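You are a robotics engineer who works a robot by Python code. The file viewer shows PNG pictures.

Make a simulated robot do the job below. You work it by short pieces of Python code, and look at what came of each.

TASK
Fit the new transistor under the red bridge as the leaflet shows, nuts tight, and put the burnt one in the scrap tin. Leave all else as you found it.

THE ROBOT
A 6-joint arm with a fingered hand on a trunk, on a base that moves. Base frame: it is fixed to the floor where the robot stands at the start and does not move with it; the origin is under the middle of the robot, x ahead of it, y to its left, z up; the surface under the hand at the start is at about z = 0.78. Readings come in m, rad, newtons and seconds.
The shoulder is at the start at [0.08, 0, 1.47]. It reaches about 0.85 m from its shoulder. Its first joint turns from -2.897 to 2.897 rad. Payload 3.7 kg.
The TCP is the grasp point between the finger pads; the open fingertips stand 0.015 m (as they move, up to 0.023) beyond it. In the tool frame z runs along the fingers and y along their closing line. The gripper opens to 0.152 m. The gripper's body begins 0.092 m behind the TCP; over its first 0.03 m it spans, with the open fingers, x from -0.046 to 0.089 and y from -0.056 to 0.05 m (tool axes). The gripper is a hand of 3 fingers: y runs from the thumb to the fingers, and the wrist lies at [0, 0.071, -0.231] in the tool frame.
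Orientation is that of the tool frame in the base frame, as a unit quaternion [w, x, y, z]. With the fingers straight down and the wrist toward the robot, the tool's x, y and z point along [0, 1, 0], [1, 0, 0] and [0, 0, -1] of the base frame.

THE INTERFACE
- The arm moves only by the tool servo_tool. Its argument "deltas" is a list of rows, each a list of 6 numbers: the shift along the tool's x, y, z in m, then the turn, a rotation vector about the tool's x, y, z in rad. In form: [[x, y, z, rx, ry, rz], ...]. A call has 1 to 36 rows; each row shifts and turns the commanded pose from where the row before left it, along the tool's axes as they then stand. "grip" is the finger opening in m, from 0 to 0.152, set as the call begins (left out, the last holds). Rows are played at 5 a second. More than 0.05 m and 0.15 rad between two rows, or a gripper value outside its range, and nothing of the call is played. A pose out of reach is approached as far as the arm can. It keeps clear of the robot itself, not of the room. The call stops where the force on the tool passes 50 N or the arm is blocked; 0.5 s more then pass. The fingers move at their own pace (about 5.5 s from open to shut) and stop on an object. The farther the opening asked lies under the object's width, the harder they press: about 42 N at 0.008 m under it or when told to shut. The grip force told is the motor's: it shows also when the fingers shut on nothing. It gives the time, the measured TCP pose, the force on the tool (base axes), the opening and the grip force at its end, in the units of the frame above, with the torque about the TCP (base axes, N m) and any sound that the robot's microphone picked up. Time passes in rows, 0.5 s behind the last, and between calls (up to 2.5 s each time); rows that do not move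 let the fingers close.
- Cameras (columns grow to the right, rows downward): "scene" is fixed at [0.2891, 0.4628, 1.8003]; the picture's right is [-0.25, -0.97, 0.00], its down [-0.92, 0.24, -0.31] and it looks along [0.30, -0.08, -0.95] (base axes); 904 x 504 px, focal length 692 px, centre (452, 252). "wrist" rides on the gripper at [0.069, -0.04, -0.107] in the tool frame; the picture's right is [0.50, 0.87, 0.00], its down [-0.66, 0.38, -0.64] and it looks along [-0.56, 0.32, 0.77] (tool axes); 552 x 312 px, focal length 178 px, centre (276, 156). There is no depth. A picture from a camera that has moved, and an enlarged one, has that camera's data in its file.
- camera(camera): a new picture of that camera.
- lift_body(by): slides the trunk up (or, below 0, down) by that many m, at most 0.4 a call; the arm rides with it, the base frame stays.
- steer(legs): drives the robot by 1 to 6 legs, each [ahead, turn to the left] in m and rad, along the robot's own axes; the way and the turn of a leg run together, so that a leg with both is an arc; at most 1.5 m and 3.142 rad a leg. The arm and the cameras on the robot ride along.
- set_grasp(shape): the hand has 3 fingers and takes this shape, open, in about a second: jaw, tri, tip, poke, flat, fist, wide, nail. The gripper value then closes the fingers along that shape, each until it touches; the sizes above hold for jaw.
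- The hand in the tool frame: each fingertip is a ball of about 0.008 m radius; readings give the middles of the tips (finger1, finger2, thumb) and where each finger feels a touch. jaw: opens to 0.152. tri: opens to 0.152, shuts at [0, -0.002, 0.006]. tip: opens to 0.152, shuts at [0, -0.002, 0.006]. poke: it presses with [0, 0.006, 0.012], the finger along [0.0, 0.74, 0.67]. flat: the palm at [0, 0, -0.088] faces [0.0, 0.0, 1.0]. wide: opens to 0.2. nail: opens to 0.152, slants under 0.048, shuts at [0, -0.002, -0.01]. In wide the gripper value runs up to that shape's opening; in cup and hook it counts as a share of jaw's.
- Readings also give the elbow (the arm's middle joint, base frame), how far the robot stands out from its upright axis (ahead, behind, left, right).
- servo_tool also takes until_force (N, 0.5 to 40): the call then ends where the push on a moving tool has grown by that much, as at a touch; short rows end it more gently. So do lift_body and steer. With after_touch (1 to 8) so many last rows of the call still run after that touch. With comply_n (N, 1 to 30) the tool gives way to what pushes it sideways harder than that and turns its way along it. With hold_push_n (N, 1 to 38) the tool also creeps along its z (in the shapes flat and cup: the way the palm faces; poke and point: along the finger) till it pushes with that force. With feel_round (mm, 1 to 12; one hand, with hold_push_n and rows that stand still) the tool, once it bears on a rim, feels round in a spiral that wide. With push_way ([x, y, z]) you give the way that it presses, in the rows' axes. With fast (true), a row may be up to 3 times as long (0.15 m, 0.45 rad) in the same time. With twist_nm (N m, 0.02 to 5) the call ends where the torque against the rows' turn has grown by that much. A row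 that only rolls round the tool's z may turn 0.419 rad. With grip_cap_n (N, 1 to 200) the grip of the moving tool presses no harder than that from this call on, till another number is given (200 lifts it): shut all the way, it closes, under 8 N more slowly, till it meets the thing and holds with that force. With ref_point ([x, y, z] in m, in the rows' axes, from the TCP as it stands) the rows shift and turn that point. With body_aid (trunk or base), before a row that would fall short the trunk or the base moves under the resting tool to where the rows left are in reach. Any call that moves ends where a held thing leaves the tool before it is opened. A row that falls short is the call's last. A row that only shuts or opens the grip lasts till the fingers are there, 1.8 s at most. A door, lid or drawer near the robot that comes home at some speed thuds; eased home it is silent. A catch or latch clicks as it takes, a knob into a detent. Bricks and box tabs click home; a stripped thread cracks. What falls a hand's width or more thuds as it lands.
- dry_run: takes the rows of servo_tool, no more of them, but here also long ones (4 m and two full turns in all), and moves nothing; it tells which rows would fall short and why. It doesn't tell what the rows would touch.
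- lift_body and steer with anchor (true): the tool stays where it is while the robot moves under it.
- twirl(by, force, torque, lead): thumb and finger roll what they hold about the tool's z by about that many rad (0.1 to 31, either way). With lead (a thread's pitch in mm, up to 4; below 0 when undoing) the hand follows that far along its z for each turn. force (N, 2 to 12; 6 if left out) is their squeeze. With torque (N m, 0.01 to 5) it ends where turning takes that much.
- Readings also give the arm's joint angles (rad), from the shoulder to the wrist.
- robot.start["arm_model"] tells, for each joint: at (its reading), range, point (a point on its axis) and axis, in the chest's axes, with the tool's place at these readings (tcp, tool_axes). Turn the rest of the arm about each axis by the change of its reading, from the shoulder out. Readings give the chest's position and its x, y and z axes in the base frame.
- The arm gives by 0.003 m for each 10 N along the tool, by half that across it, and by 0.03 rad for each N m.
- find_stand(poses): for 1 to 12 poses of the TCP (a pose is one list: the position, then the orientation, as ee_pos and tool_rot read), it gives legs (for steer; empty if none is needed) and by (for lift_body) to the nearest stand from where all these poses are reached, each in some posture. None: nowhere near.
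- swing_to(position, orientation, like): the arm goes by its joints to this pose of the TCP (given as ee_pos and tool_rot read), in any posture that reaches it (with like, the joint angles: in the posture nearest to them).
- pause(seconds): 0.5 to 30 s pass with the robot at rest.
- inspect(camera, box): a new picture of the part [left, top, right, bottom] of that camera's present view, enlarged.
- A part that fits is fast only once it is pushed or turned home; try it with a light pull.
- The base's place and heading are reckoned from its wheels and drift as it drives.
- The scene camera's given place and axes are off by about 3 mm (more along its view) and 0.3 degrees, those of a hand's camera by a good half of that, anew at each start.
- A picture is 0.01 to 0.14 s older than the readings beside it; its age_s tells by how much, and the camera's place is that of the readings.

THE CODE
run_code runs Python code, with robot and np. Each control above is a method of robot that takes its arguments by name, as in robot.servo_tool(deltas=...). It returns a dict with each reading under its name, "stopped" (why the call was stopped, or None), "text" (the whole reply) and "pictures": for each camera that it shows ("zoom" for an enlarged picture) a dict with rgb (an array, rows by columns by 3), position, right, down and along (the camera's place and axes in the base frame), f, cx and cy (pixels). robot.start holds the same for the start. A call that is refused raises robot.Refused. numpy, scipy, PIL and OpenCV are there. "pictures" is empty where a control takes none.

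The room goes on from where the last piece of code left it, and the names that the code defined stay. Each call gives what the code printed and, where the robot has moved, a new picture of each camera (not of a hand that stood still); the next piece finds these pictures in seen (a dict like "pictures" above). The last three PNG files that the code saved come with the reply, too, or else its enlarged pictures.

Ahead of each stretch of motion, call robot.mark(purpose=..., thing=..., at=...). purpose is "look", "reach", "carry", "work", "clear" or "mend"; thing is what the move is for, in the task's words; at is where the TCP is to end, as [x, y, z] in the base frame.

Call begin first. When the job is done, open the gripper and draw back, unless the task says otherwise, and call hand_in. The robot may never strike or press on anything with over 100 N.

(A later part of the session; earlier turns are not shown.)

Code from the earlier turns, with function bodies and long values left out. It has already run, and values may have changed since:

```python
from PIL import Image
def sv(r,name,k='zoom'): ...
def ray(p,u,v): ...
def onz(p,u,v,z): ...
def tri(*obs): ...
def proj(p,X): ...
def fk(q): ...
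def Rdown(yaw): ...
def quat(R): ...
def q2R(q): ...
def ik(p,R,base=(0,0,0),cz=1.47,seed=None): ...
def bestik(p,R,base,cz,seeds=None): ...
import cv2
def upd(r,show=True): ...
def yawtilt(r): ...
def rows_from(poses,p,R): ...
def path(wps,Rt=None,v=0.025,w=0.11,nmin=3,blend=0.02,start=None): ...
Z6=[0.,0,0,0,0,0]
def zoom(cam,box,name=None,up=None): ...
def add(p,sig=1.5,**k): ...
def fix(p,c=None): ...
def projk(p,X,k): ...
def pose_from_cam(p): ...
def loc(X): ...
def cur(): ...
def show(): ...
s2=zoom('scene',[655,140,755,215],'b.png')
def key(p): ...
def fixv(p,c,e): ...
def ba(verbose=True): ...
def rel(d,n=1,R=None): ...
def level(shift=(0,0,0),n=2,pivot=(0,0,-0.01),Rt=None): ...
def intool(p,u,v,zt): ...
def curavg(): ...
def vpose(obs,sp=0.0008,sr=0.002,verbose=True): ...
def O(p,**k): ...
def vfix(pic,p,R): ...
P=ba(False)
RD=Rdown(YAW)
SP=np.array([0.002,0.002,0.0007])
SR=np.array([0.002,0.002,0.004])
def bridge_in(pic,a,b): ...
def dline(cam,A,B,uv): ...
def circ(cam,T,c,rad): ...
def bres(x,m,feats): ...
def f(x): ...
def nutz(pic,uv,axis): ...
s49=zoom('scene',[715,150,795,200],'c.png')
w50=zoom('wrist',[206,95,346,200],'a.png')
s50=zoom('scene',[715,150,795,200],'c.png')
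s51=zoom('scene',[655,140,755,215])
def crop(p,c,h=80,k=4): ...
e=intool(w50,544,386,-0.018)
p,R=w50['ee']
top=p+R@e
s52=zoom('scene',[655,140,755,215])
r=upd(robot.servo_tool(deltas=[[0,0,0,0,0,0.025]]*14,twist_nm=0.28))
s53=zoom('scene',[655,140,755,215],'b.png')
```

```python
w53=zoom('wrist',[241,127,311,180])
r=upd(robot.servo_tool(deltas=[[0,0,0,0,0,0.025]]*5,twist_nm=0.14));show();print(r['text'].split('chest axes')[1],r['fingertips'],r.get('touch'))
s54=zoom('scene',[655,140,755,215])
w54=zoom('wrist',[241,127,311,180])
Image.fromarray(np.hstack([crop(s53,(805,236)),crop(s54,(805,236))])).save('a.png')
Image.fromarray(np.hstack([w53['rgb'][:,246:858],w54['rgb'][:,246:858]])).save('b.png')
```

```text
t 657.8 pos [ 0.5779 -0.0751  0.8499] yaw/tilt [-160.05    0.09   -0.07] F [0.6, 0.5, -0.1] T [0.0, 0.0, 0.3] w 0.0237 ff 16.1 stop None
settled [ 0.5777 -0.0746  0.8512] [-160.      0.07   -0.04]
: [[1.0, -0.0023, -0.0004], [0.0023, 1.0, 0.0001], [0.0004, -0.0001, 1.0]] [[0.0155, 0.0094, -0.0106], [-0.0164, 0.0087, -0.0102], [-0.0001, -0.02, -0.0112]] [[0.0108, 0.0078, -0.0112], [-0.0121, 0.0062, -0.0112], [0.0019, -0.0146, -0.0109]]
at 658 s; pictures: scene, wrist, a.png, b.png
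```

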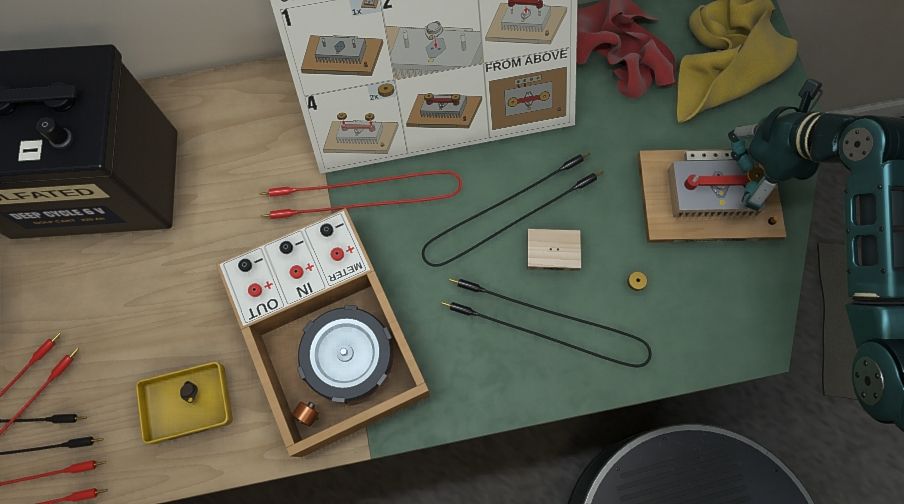

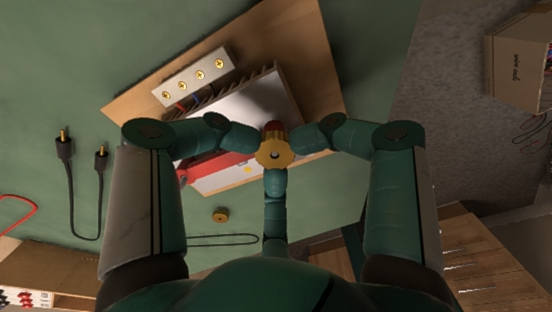

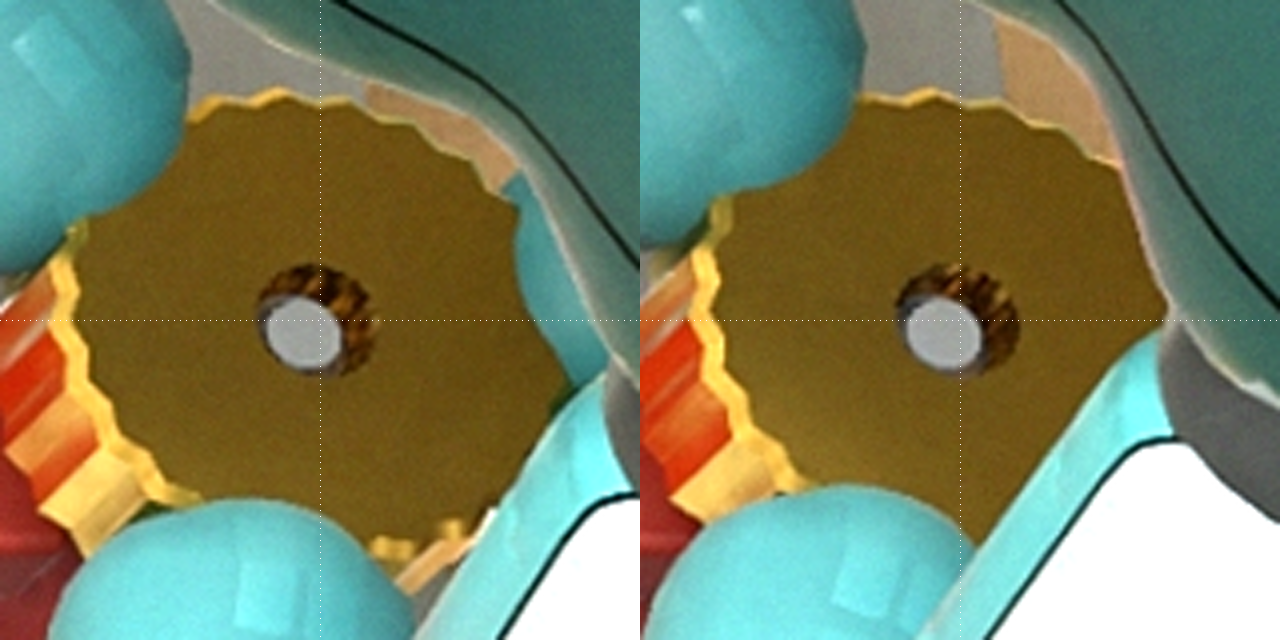

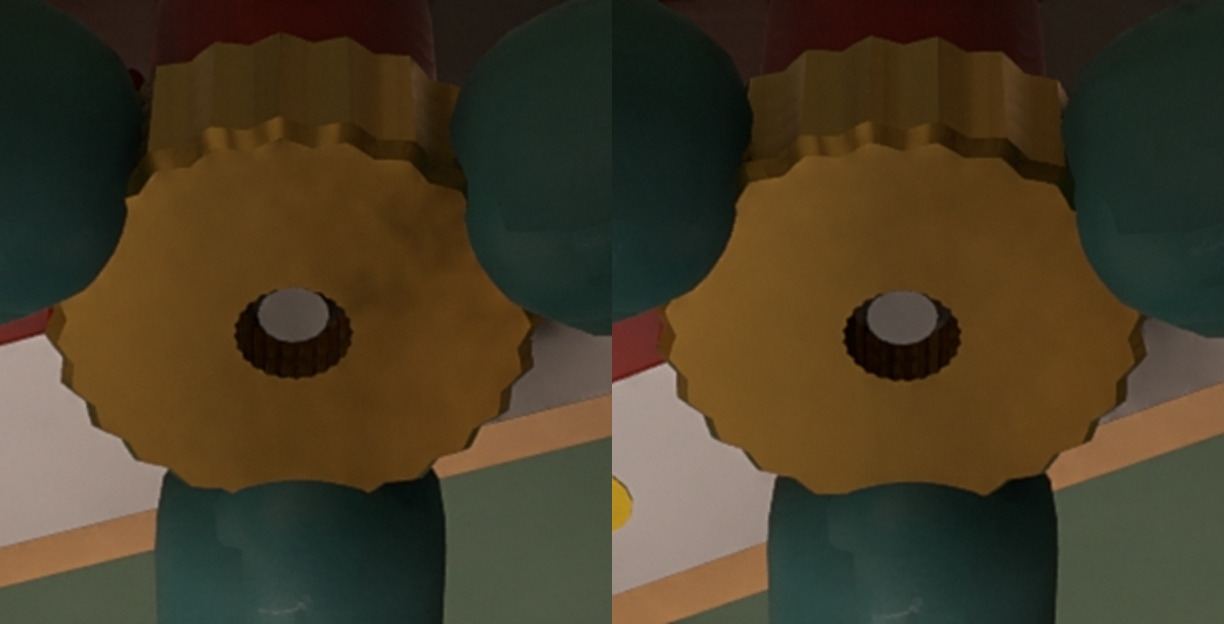

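```python
robot.mark(purpose='clear',thing='right nut',at=[P['nR'][0],P['nR'][1],0.895])
r=upd(robot.servo_tool(deltas=[Z6],grip=0.040));print(r['text'].split('chest axes')[1])
s55=zoom('scene',[655,140,755,215])
Image.fromarray(np.hstack([crop(s54,(805,236)),crop(s55,(805,236))])).save('b.png')
gL=P['NL'].copy();gL[2]=0.7825
robot.mark(purpose='reach',thing='left nut',at=gL.tolist())
p,R=curavg();pre=gL+[0,0,0.02]
r=upd(robot.servo_tool(deltas=path([[p[0],p[1],0.90],[pre[0],pre[1],0.875],pre],RD,v=0.024,blend=0.025,start=(p,R))));print(pre);show()
w56=zoom('wrist',[206,95,346,200],'a.png')
s56=zoom('scene',[660,150,780,225],'c.png')
```

```text
t 659.3 pos [ 0.5792 -0.0747  0.8524] yaw/tilt [-160.62    0.25   -0.04] F [-0.2, -0.3, 0.1] T [0.0, 0.03, -0.01] w 0.0398 ff 0.2 stop None
: [[1.0, -0.0023, -0.0001], [0.0023, 1.0, 0.0], [0.0001, 0.0, 1.0]]
t 663.2 pos [0.4857 0.1272 0.8025] yaw/tilt [-134.16   -0.04   -0.11] F [0.1, -0.1, -0.7] T [0.0, -0.04, 0.02] w 0.0398 ff 0.0 stop None
[0.4859 0.1253 0.8025]
settled [0.4841 0.1254 0.8024] [-134.07   -0.1    -0.09]
at 663 s; pictures: scene, wrist, b.png, a.png, c.png
```

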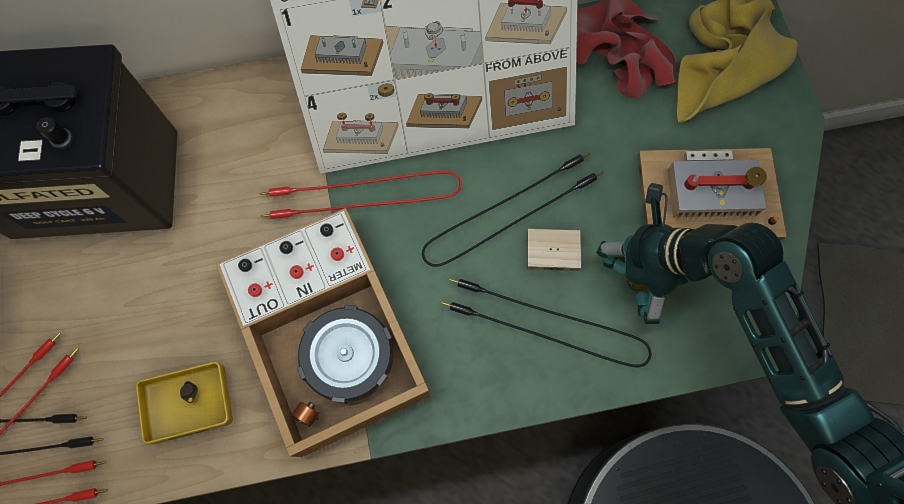

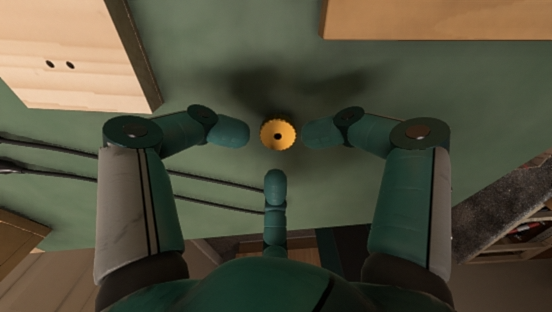

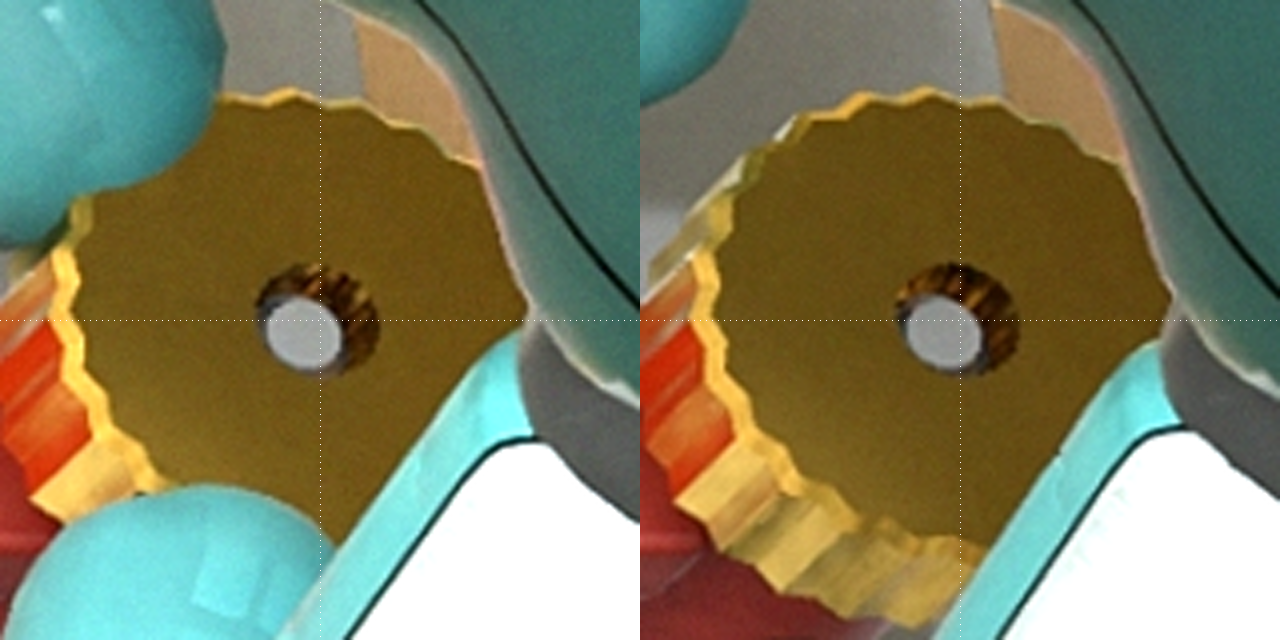

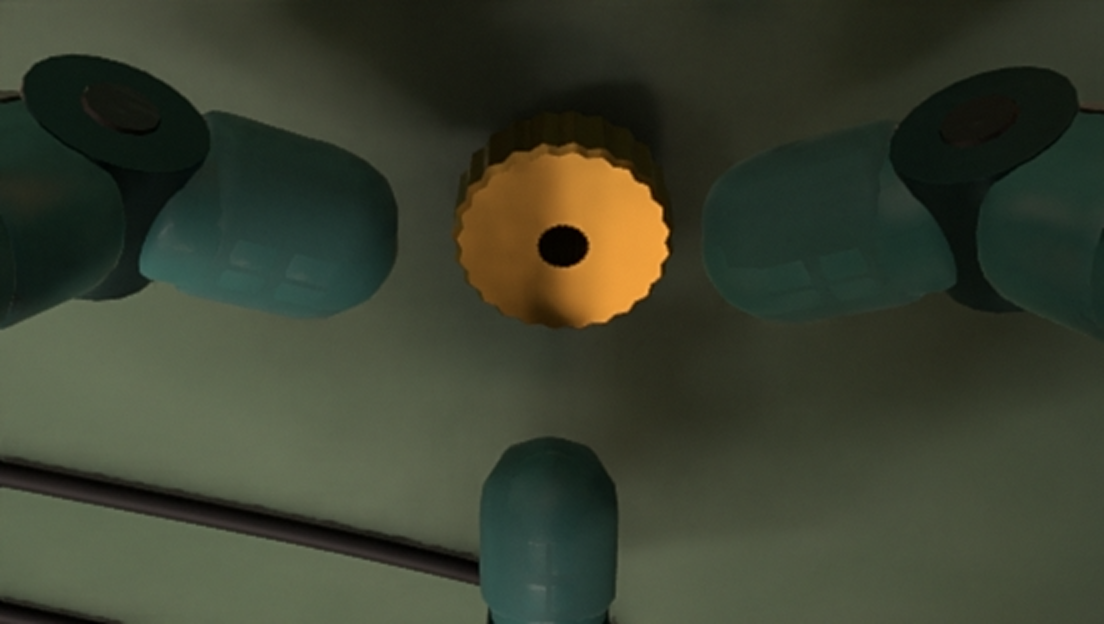

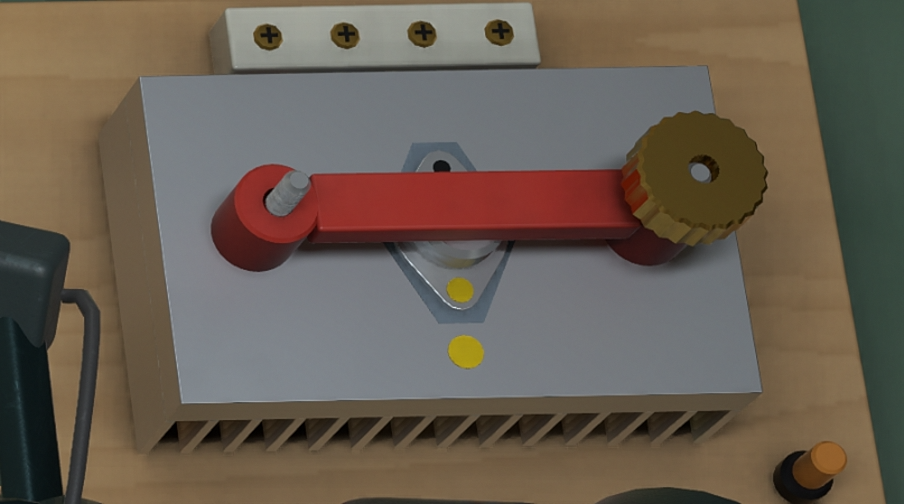

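```python
p,R=w56['ee'];g=onz(fix(w56),563.5,246,0.7968);print(g);g[2]=0.7822
r=upd(robot.servo_tool(deltas=path([g+[0,0,0.012],g],RD,v=0.006,start=(p,R)),until_force=3));show()
w57=zoom('wrist',[206,95,346,200])
r=upd(robot.servo_tool(deltas=[Z6]*5,grip=0.016,grip_cap_n=9));show();print(r['fingertips'],r.get('touch'))
w58=zoom('wrist',[206,95,346,200])
Image.fromarray(np.hstack([w57['rgb'][:,276:828],w58['rgb'][:,276:828]])).save('a.png')
if r['width']>0.021 and r['finger_force']>3:
    hv=P['stL'].copy();hv[2]=0.872
    robot.mark(purpose='carry',thing='left nut',at=[hv[0],hv[1],0.855])
    p,R=curavg()
    r=upd(robot.servo_tool(deltas=path([[p[0],p[1],0.865],hv+[-0.02,0.02,0.02],hv+[0,0,0.018],hv],RD,v=0.02,blend=0.035,start=(p,R))+[Z6]));print(hv);show();print(r['fingertips'],r.get('touch'))
    w59=zoom('wrist',[212,50,452,185],'b.png')
    s59=zoom('scene',[662,150,742,200],'c.png')
```

```text
[0.4853 0.1234 0.7968]
t 665.3 pos [0.4879 0.1241 0.7808] yaw/tilt [-133.54   -0.04   -0.11] F [0.2, 0.5, 0.2] T [-0.01, 0.0, -0.01] w 0.0398 ff 0.1 stop None
settled [0.4858 0.1246 0.7829] [-133.44   -0.03   -0.12]
t 666.8 pos [0.4879 0.1242 0.7806] yaw/tilt [-133.54   -0.04   -0.11] F [0.2, 0.7, 0.0] T [0.01, 0.0, -0.02] w 0.0254 ff 6.0 stop None
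settled [0.4858 0.1247 0.7827] [-133.43   -0.04   -0.12]
[[0.0167, 0.0102, -0.0114], [-0.0177, 0.0099, -0.0114], [-0.0005, -0.0193, -0.0111]] [[0.0117, 0.0052, -0.0107], [-0.0118, 0.0069, -0.0112], [-0.0002, -0.0132, -0.0109]]
t 670.5 pos [0.5994 0.011  0.8708] yaw/tilt [-133.69    0.49    0.3 ] F [0.0, 0.9, -1.1] T [0.01, -0.02, 0.03] w 0.0248 ff 6.3 stop None
[0.5995 0.0113 0.872 ]
settled [0.5986 0.0094 0.8727] [-133.55    0.28    0.32]
[[0.0167, 0.0102, -0.0114], [-0.0165, 0.0111, -0.011], [-0.0005, -0.0193, -0.0111]] [[0.012, 0.0073, -0.011], [-0.0127, 0.0076, -0.0114], [0.0001, -0.0128, -0.0113]]
at 671 s; pictures: scene, wrist, a.png, b.png, c.png
```

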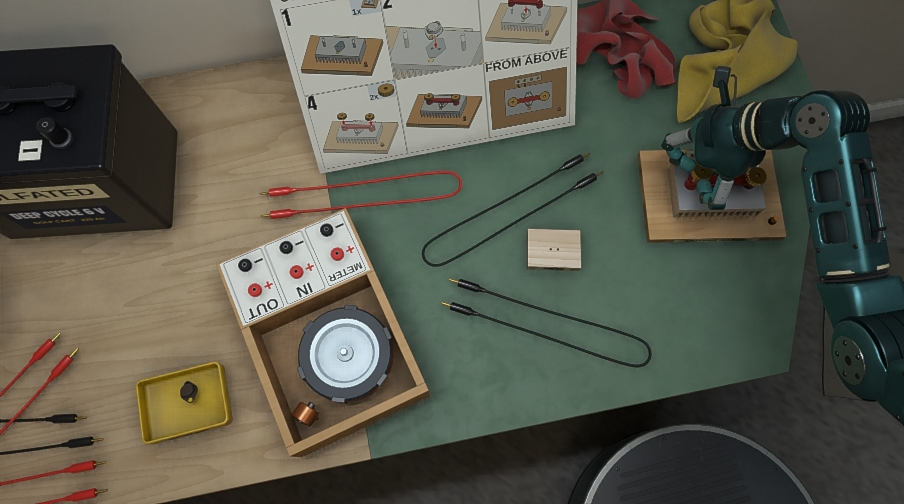

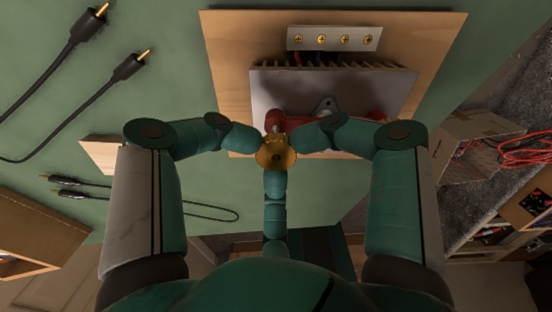

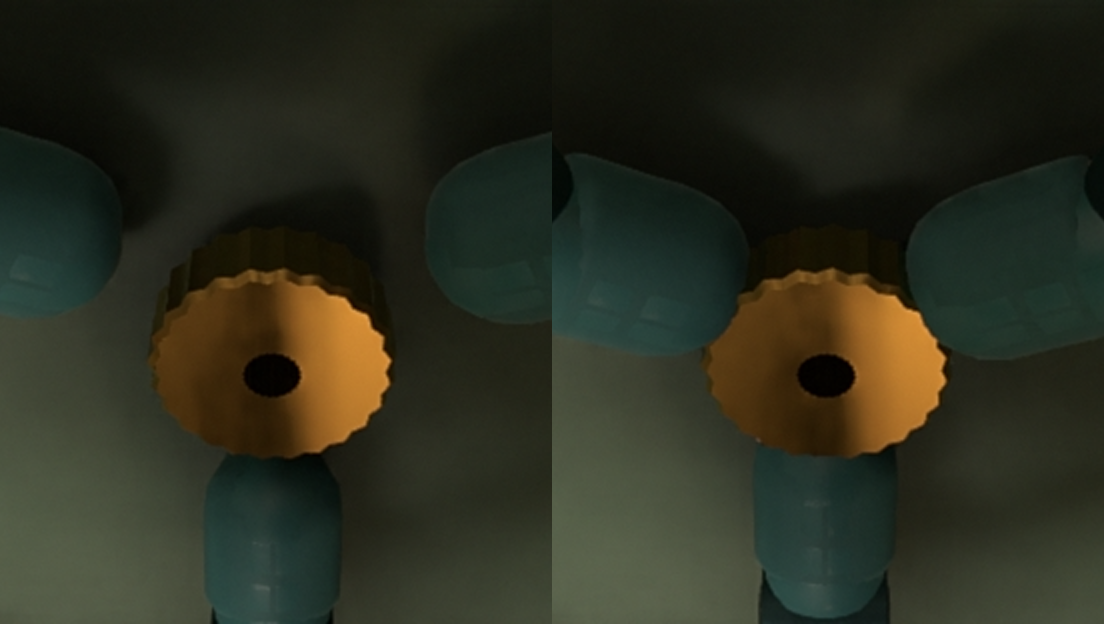

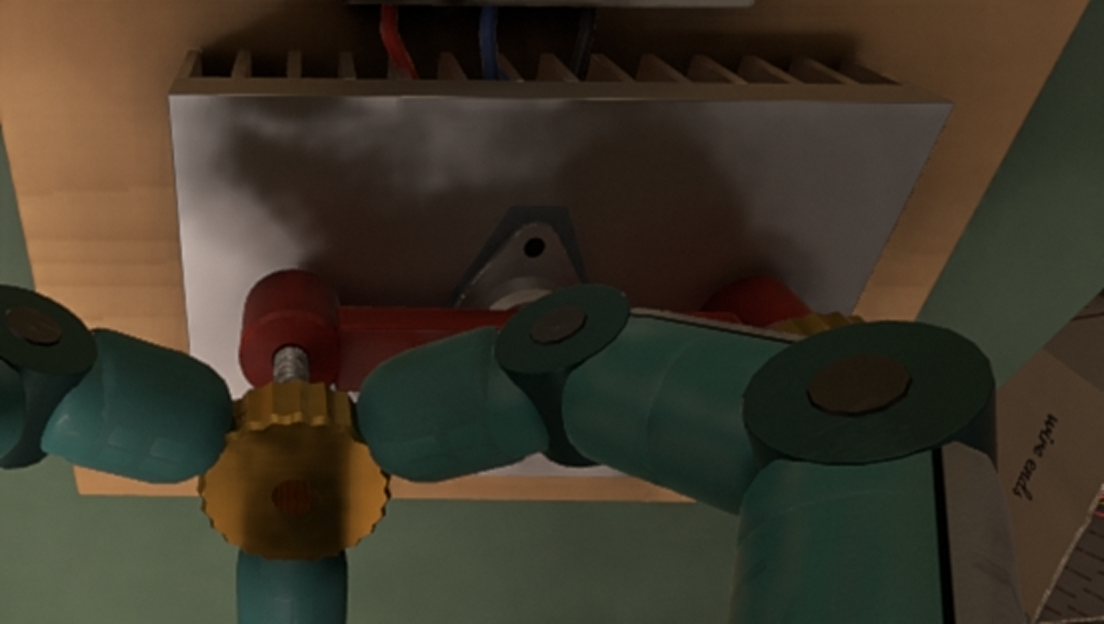

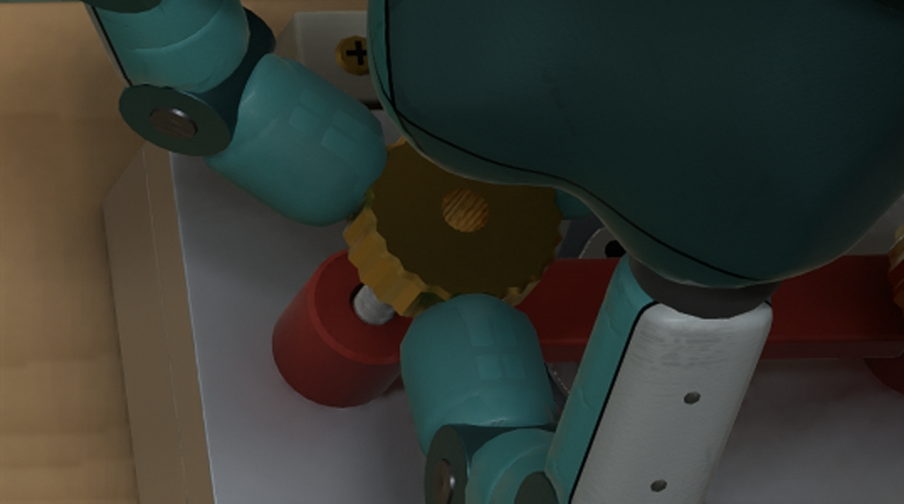

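```python
p,R=vpose(O(w59,sFL=(169,95),sFR=(954,103),mFL=(512,206),mFR=(566,207)),SP,SR)
top,e=tri((vfix(w59,p,R),294,497),(fix(s59),465.5,210.5));print(top,e,R.T@(top-p))
sL=P['nL'];bot=top+R@[0,0,0.014];d=sL-bot;d[2]=0;print(bot,d,P['nL'],P['stL'])
gap=bot[2]-P['stL'][2];print(gap)
rows=rel(d+[0,0,-(gap-0.002)],3,R)+rel([0,0,-0.0168],14,R)
r=upd(robot.servo_tool(deltas=rows,until_force=4.5));show();print(r['fingertips'],r.get('touch'));print(r['text'].split('chest axes')[1])
w60=zoom('wrist',[212,50,452,185],'b.png')
s60=zoom('scene',[662,150,742,200],'c.png')
```

```text
vpose [0.5995 0.0107 0.8716] [-133.46    0.28    0.39] corr [ 0.0009  0.0013 -0.0011  0.0011  0.      0.0017] res [ 0.1  0.6 -0.8  0.1 -1.  -0.3  1.6 -0.8]
[0.5984 0.0107 0.8877] [0.0, 0.0] [-0.0008  0.0007 -0.0161]
[0.5984 0.0108 0.8737] [0.0012 0.0004 0.    ] [0.5996 0.0112 0.8664] [0.5995 0.0113 0.8644]
0.009323266247061479
t 674.5 pos [0.5999 0.0116 0.8514] yaw/tilt [-133.69    0.64    0.36] F [0.2, -0.2, 0.7] T [-0.01, 0.0, 0.0] w 0.0247 ff 8.9 stop stopped in row 17: the force on the tool changed by as much as was asked; the commanded pose now lies on the row's line, as far along as the tool got
settled [0.6006 0.0105 0.8528] [-133.63    0.45    0.16]
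[[0.0167, 0.0102, -0.0114], [-0.0165, 0.0111, -0.011], [-0.0003, -0.0191, -0.0116]] [[0.0121, 0.0069, -0.0109], [-0.0115, 0.0064, -0.0107], [-0.0001, -0.0132, -0.0116]]
: [[1.0, -0.0023, 0.0003], [0.0023, 1.0, 0.0], [-0.0003, 0.0, 1.0]]
stopped in row 17: the force on the tool changed by as much as was asked; the commanded pose now lies on the row's line, as far along as the tool got
at 675 s; pictures: scene, wrist, b.png, c.png
```

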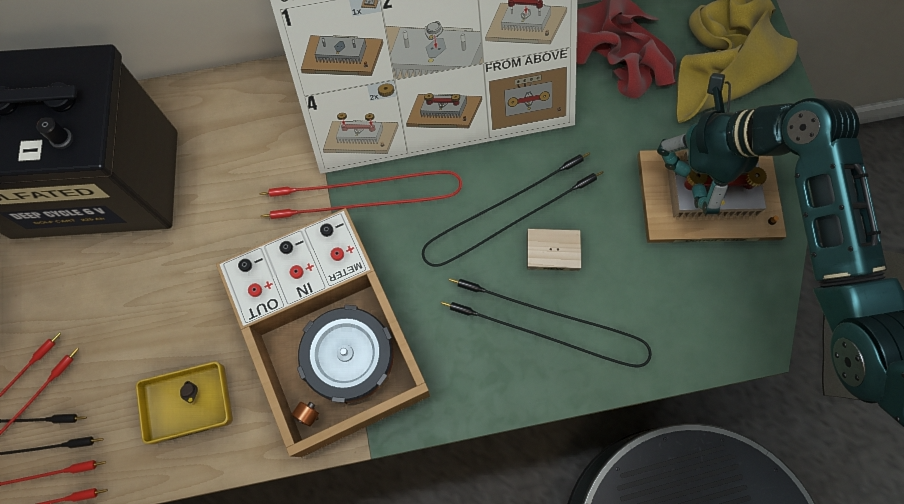

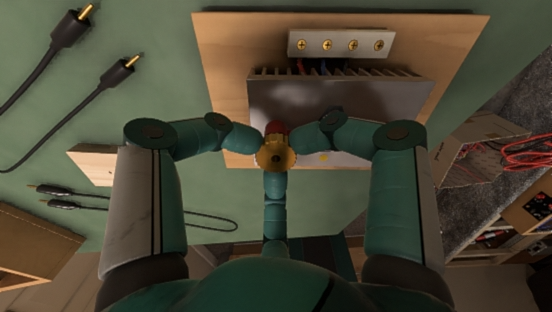

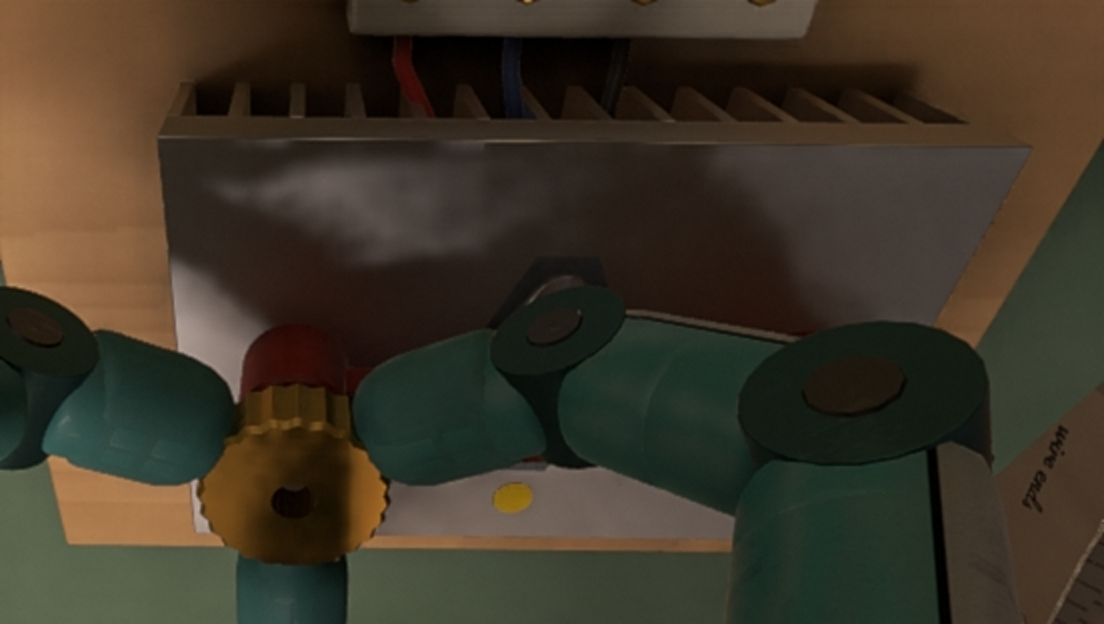

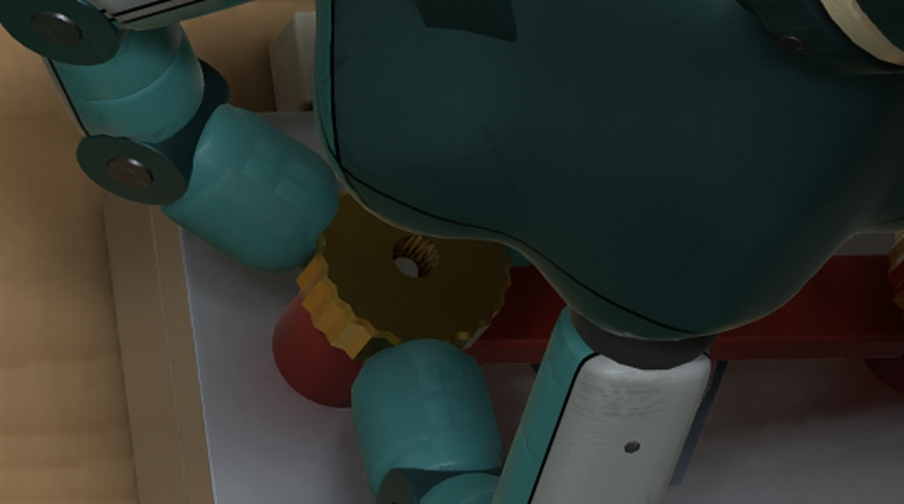

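```python
print(nutz(s60,(415.5,256),P['nL']))
robot.mark(purpose='work',thing='left nut',at=[P['nL'][0],P['nL'][1],0.852])
r=upd(robot.twirl(by=3.14,lead=1.0,force=6,torque=0.15));print(r['text'].split('chest axes')[1]);show()
s61=zoom('scene',[662,150,742,200],'b.png')
if not r['stopped']:
    p,R=curavg()
    r=upd(robot.servo_tool(deltas=rel([0,0,0.8532-p[2]],2)));show()
    r=upd(robot.twirl(by=10.4,force=6,torque=0.15));print(r['text'].split('chest axes')[1]);show()
w62=zoom('wrist',[206,95,346,200],'a.png')
s62=zoom('scene',[662,150,742,200],'c.png')
```

```text
(np.float64(0.8693), np.float64(0.2))
t 696.8 pos [0.5996 0.0112 0.8504] yaw/tilt [-133.95    0.15    0.68] F [0.4, 0.1, -0.4] T [0.02, 0.0, -0.01] w 0.035 ff 0.0 stop None
: [[1.0, -0.0023, 0.0], [0.0023, 1.0, 0.0], [0.0, 0.0, 1.0]]
fingers rolled: 3.142
strokes: 3
settled [0.5981 0.0101 0.8518] [-133.85    0.08    0.66]
t 697.5 pos [0.6009 0.0117 0.8537] yaw/tilt [-133.9     0.21    0.53] F [0.1, -0.6, -0.3] T [0.02, 0.0, 0.03] w 0.0348 ff 0.0 stop None
settled [0.6    0.0105 0.8535] [-133.87    0.27    0.61]
t 756.5 pos [0.5992 0.011  0.848 ] yaw/tilt [-144.67   -0.76    1.04] F [-0.1, -0.5, 0.0] T [0.01, 0.01, 0.0] w 0.0326 ff 0.1 stop None
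: [[1.0, -0.0022, 0.0], [0.0022, 1.0, 0.0], [0.0, 0.0, 1.0]]
fingers rolled: 8.552
strokes: 9
settled [0.5986 0.0116 0.8489] [-144.71   -0.94    1.11]
at 757 s; pictures: scene, wrist, b.png, a.png, c.png
```

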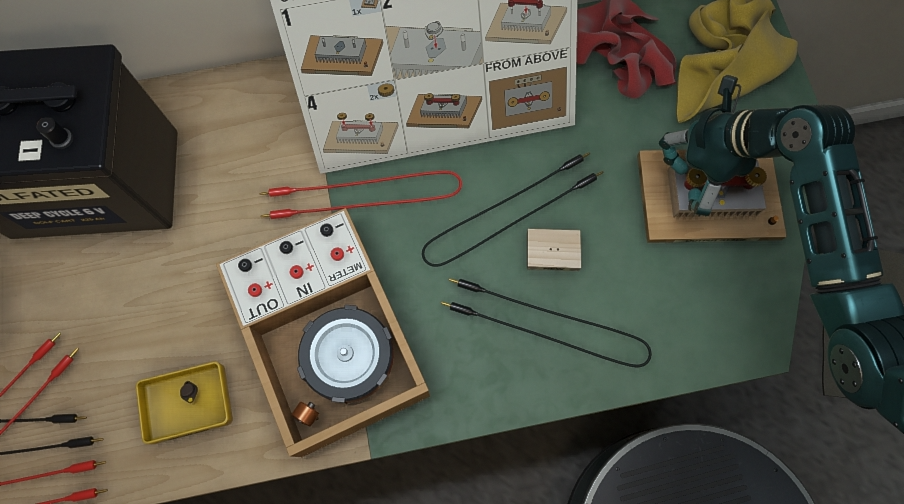

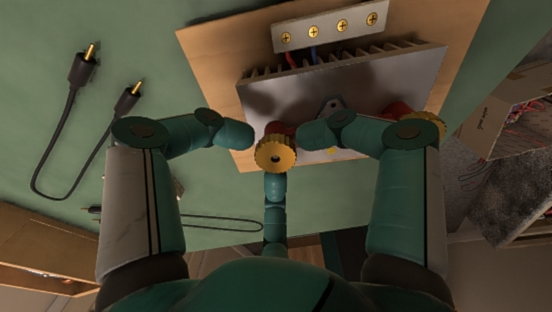

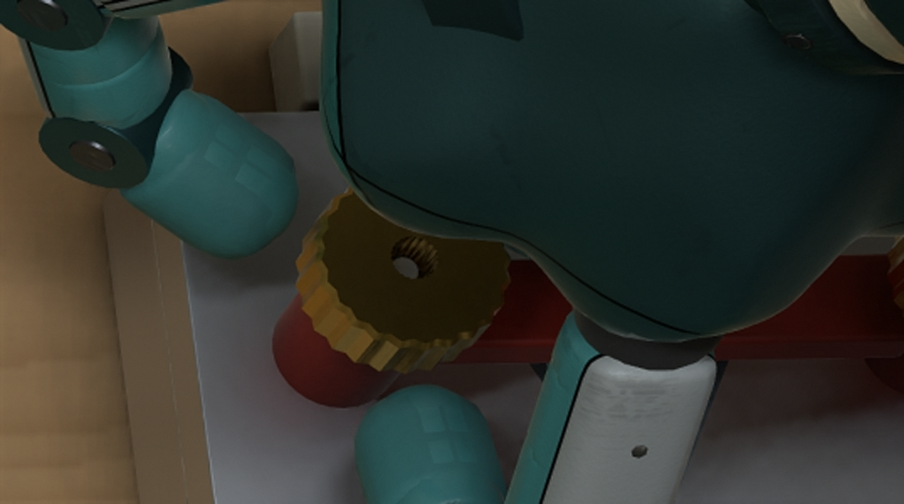

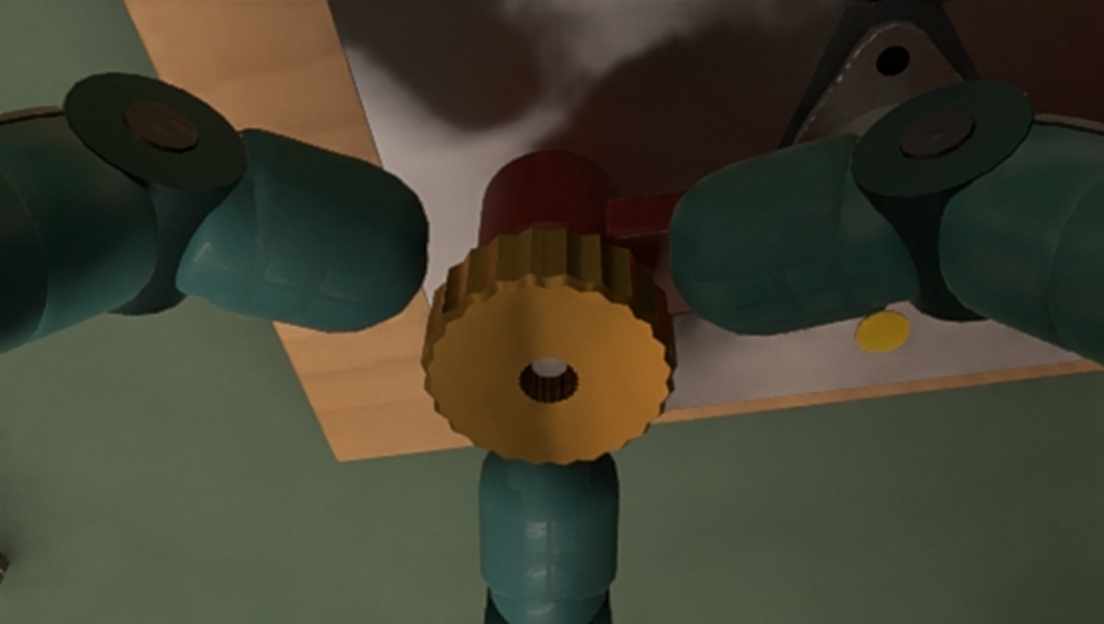

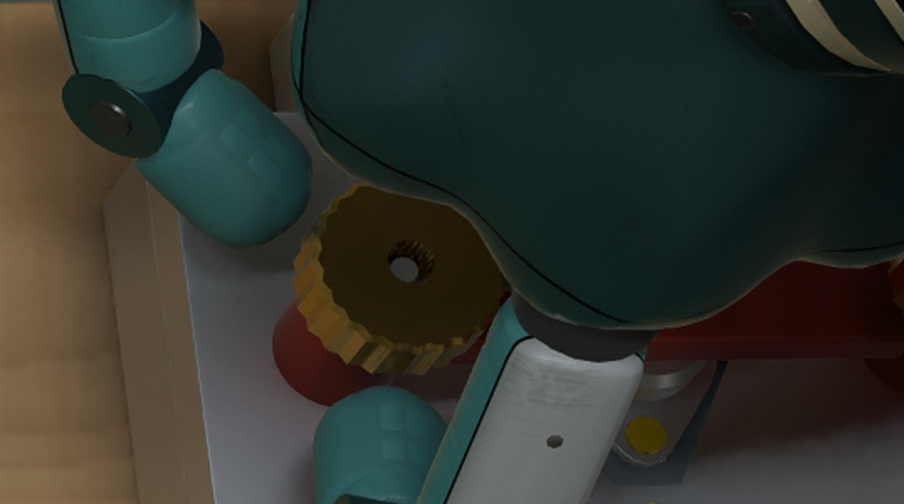

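```python
print(nutz(s62,(411,261.5),P['nL']))
p,R=w62['ee'];top=p+R@intool(w62,549,381,-0.0185);print(top)
r=upd(robot.servo_tool(deltas=path([top-[0,0,0.0128]],RD,nmin=3,start=(p,R))));show()
r=upd(robot.twirl(by=12,lead=1.0,force=8,torque=0.18));print(r['text'].split('chest axes')[1]);show()
w63=zoom('wrist',[206,95,346,200],'a.png')
s63=zoom('scene',[662,150,742,200],'c.png')
s63b=zoom('scene',[655,140,755,215])
Image.fromarray(np.hstack([crop(s2,(404,243)),crop(s63b,(404,243))])).save('b.png')
```

```text
(np.float64(0.8674), np.float64(0.2))
[0.5988 0.0114 0.8674]
t 757.4 pos [0.6001 0.0109 0.8548] yaw/tilt [-133.69    0.4     0.08] F [0.7, 0.0, 0.7] T [-0.01, 0.02, 0.02] w 0.033 ff 0.1 stop None
settled [0.599  0.0098 0.8542] [-133.6     0.38    0.  ]
t 816.4 pos [0.5997 0.0109 0.8494] yaw/tilt [-154.01    0.5     0.36] F [-0.1, 0.5, 0.3] T [0.03, 0.01, 0.0] w 0.0338 ff 0.1 stop None
: [[1.0, -0.0021, -0.0001], [0.0021, 1.0, 0.0], [0.0001, 0.0, 1.0]]
fingers rolled: 9.774
strokes: 9
settled [0.5988 0.011  0.8506] [-153.96    0.43    0.45]
at 816 s; pictures: scene, wrist, a.png, c.png, b.png
```

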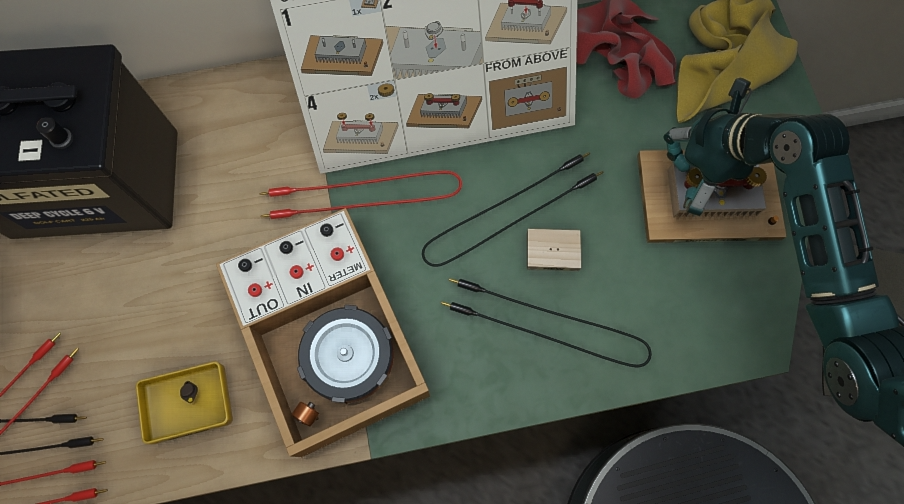

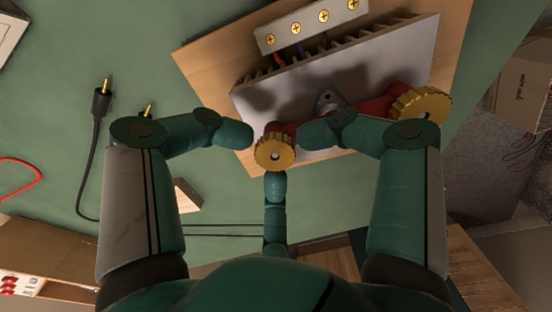

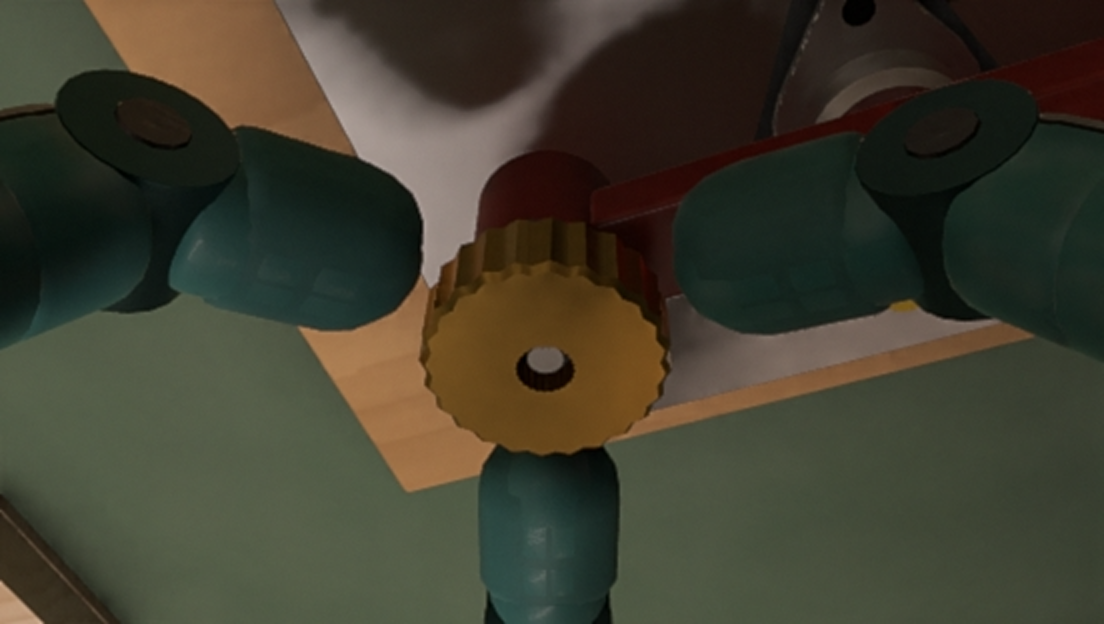

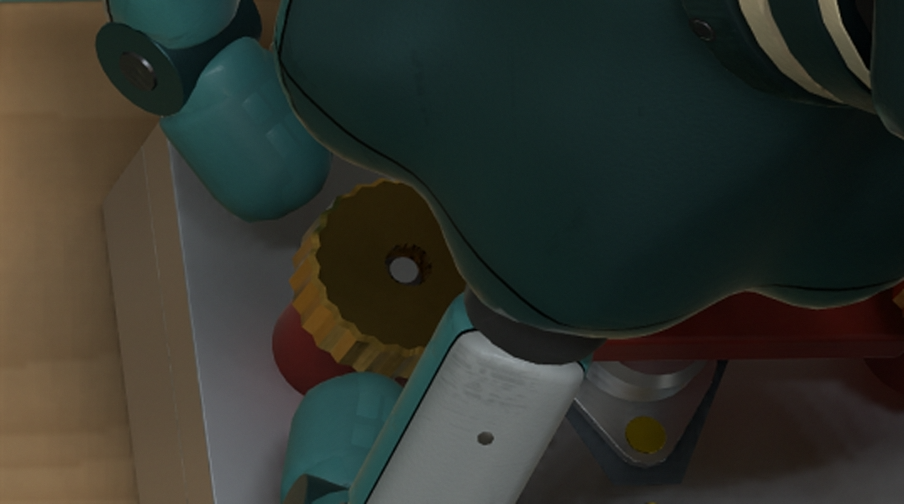

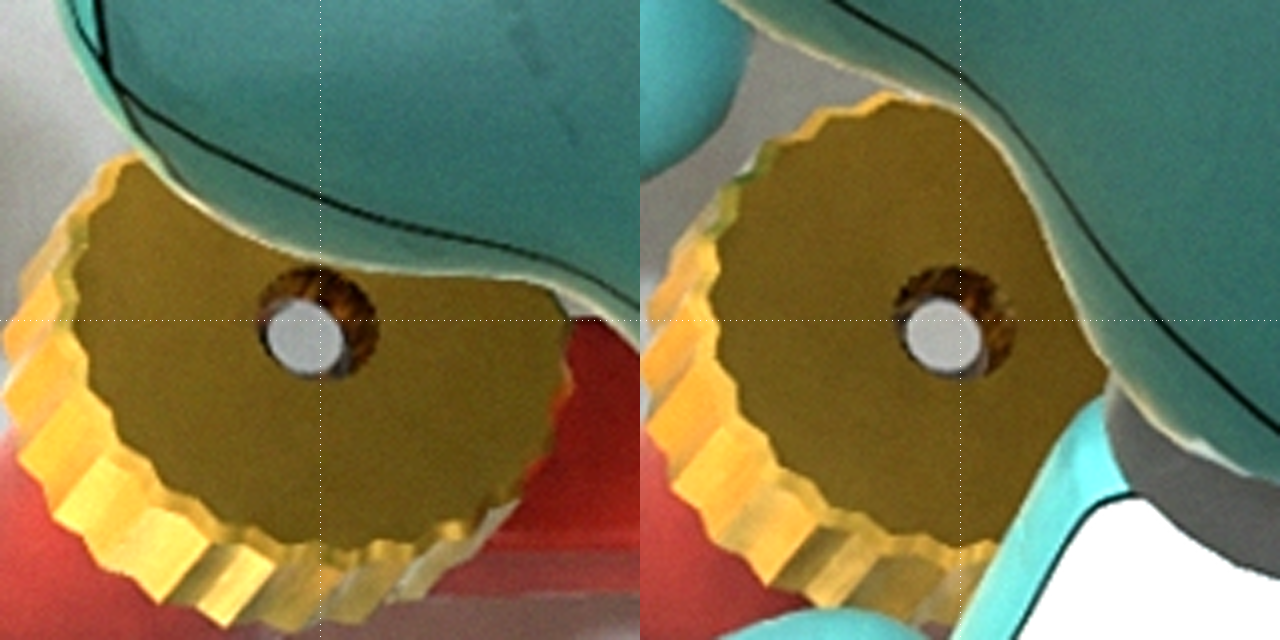

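```python
p,R=w63['ee'];top=p+R@intool(w63,545,369,-0.0158);print(top)
RW=Rdown(np.radians(-112))
r=upd(robot.servo_tool(deltas=rel([0,0,0.0015],1,R)+path([top-[0,0,0.0138]],RW,w=0.14,start=(p+[0,0,0.0015],R))));show()
w64=zoom('wrist',[206,95,346,200],'c.png')
r=upd(robot.servo_tool(deltas=[Z6]*3,grip=0.016,grip_cap_n=16));show();print(r['fingertips'],r.get('touch'))
s64=zoom('scene',[655,140,755,215])
r=upd(robot.servo_tool(deltas=[[0,0,0,0,0,0.025]]*33,twist_nm=0.29));show();print(r['text'].split('chest axes')[1],r['fingertips'],r.get('touch'))
s65=zoom('scene',[655,140,755,215],'b.png')
Image.fromarray(np.hstack([crop(s64,(404,243)),crop(s65,(404,243))])).save('a.png')
```

```text
[0.5984 0.0117 0.8664]
t 818.3 pos [0.6004 0.0114 0.8518] yaw/tilt [-112.15    0.32   -0.18] F [-0.9, 0.2, 0.0] T [-0.01, -0.01, 0.05] w 0.0346 ff 0.0 stop None
settled [0.5991 0.0103 0.8525] [-112.23    0.36   -0.13]
t 819.9 pos [0.5992 0.0109 0.851 ] yaw/tilt [-112.26    0.09   -0.13] F [0.5, -0.8, -1.0] T [0.02, 0.04, 0.02] w 0.0239 ff 15.5 stop None
settled [0.5988 0.0094 0.8517] [-112.26    0.15    0.  ]
[[0.0155, 0.0089, -0.011], [-0.0152, 0.009, -0.0106], [-0.0002, -0.0201, -0.0107]] [[0.0116, 0.0069, -0.0104], [-0.0114, 0.0046, -0.0079], [0.001, -0.0135, -0.0104]]
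t 825.4 pos [0.599  0.0112 0.8506] yaw/tilt [-133.69    0.13    0.32] F [2.0, -1.2, -0.7] T [0.02, 0.01, 0.26] w 0.0236 ff 15.7 stop stopped in row 17: the torque grew by the amount asked; the commanded pose is now the measured one
settled [0.5978 0.0112 0.8508] [-133.69    0.01    0.22]
: [[1.0, -0.0022, -0.0006], [0.0022, 1.0, 0.0003], [0.0006, -0.0003, 1.0]]
stopped in row 17: the torque grew by the amount asked; the commanded pose is now the measured one [[0.0172, 0.0102, -0.0108], [-0.0152, 0.009, -0.0106], [-0.0002, -0.0201, -0.0107]] [[0.0124, 0.0082, -0.0114], [-0.0123, 0.0059, -0.0098], [0.0011, -0.0145, -0.012]]
at 825 s; pictures: scene, wrist, c.png, b.png, a.png
```

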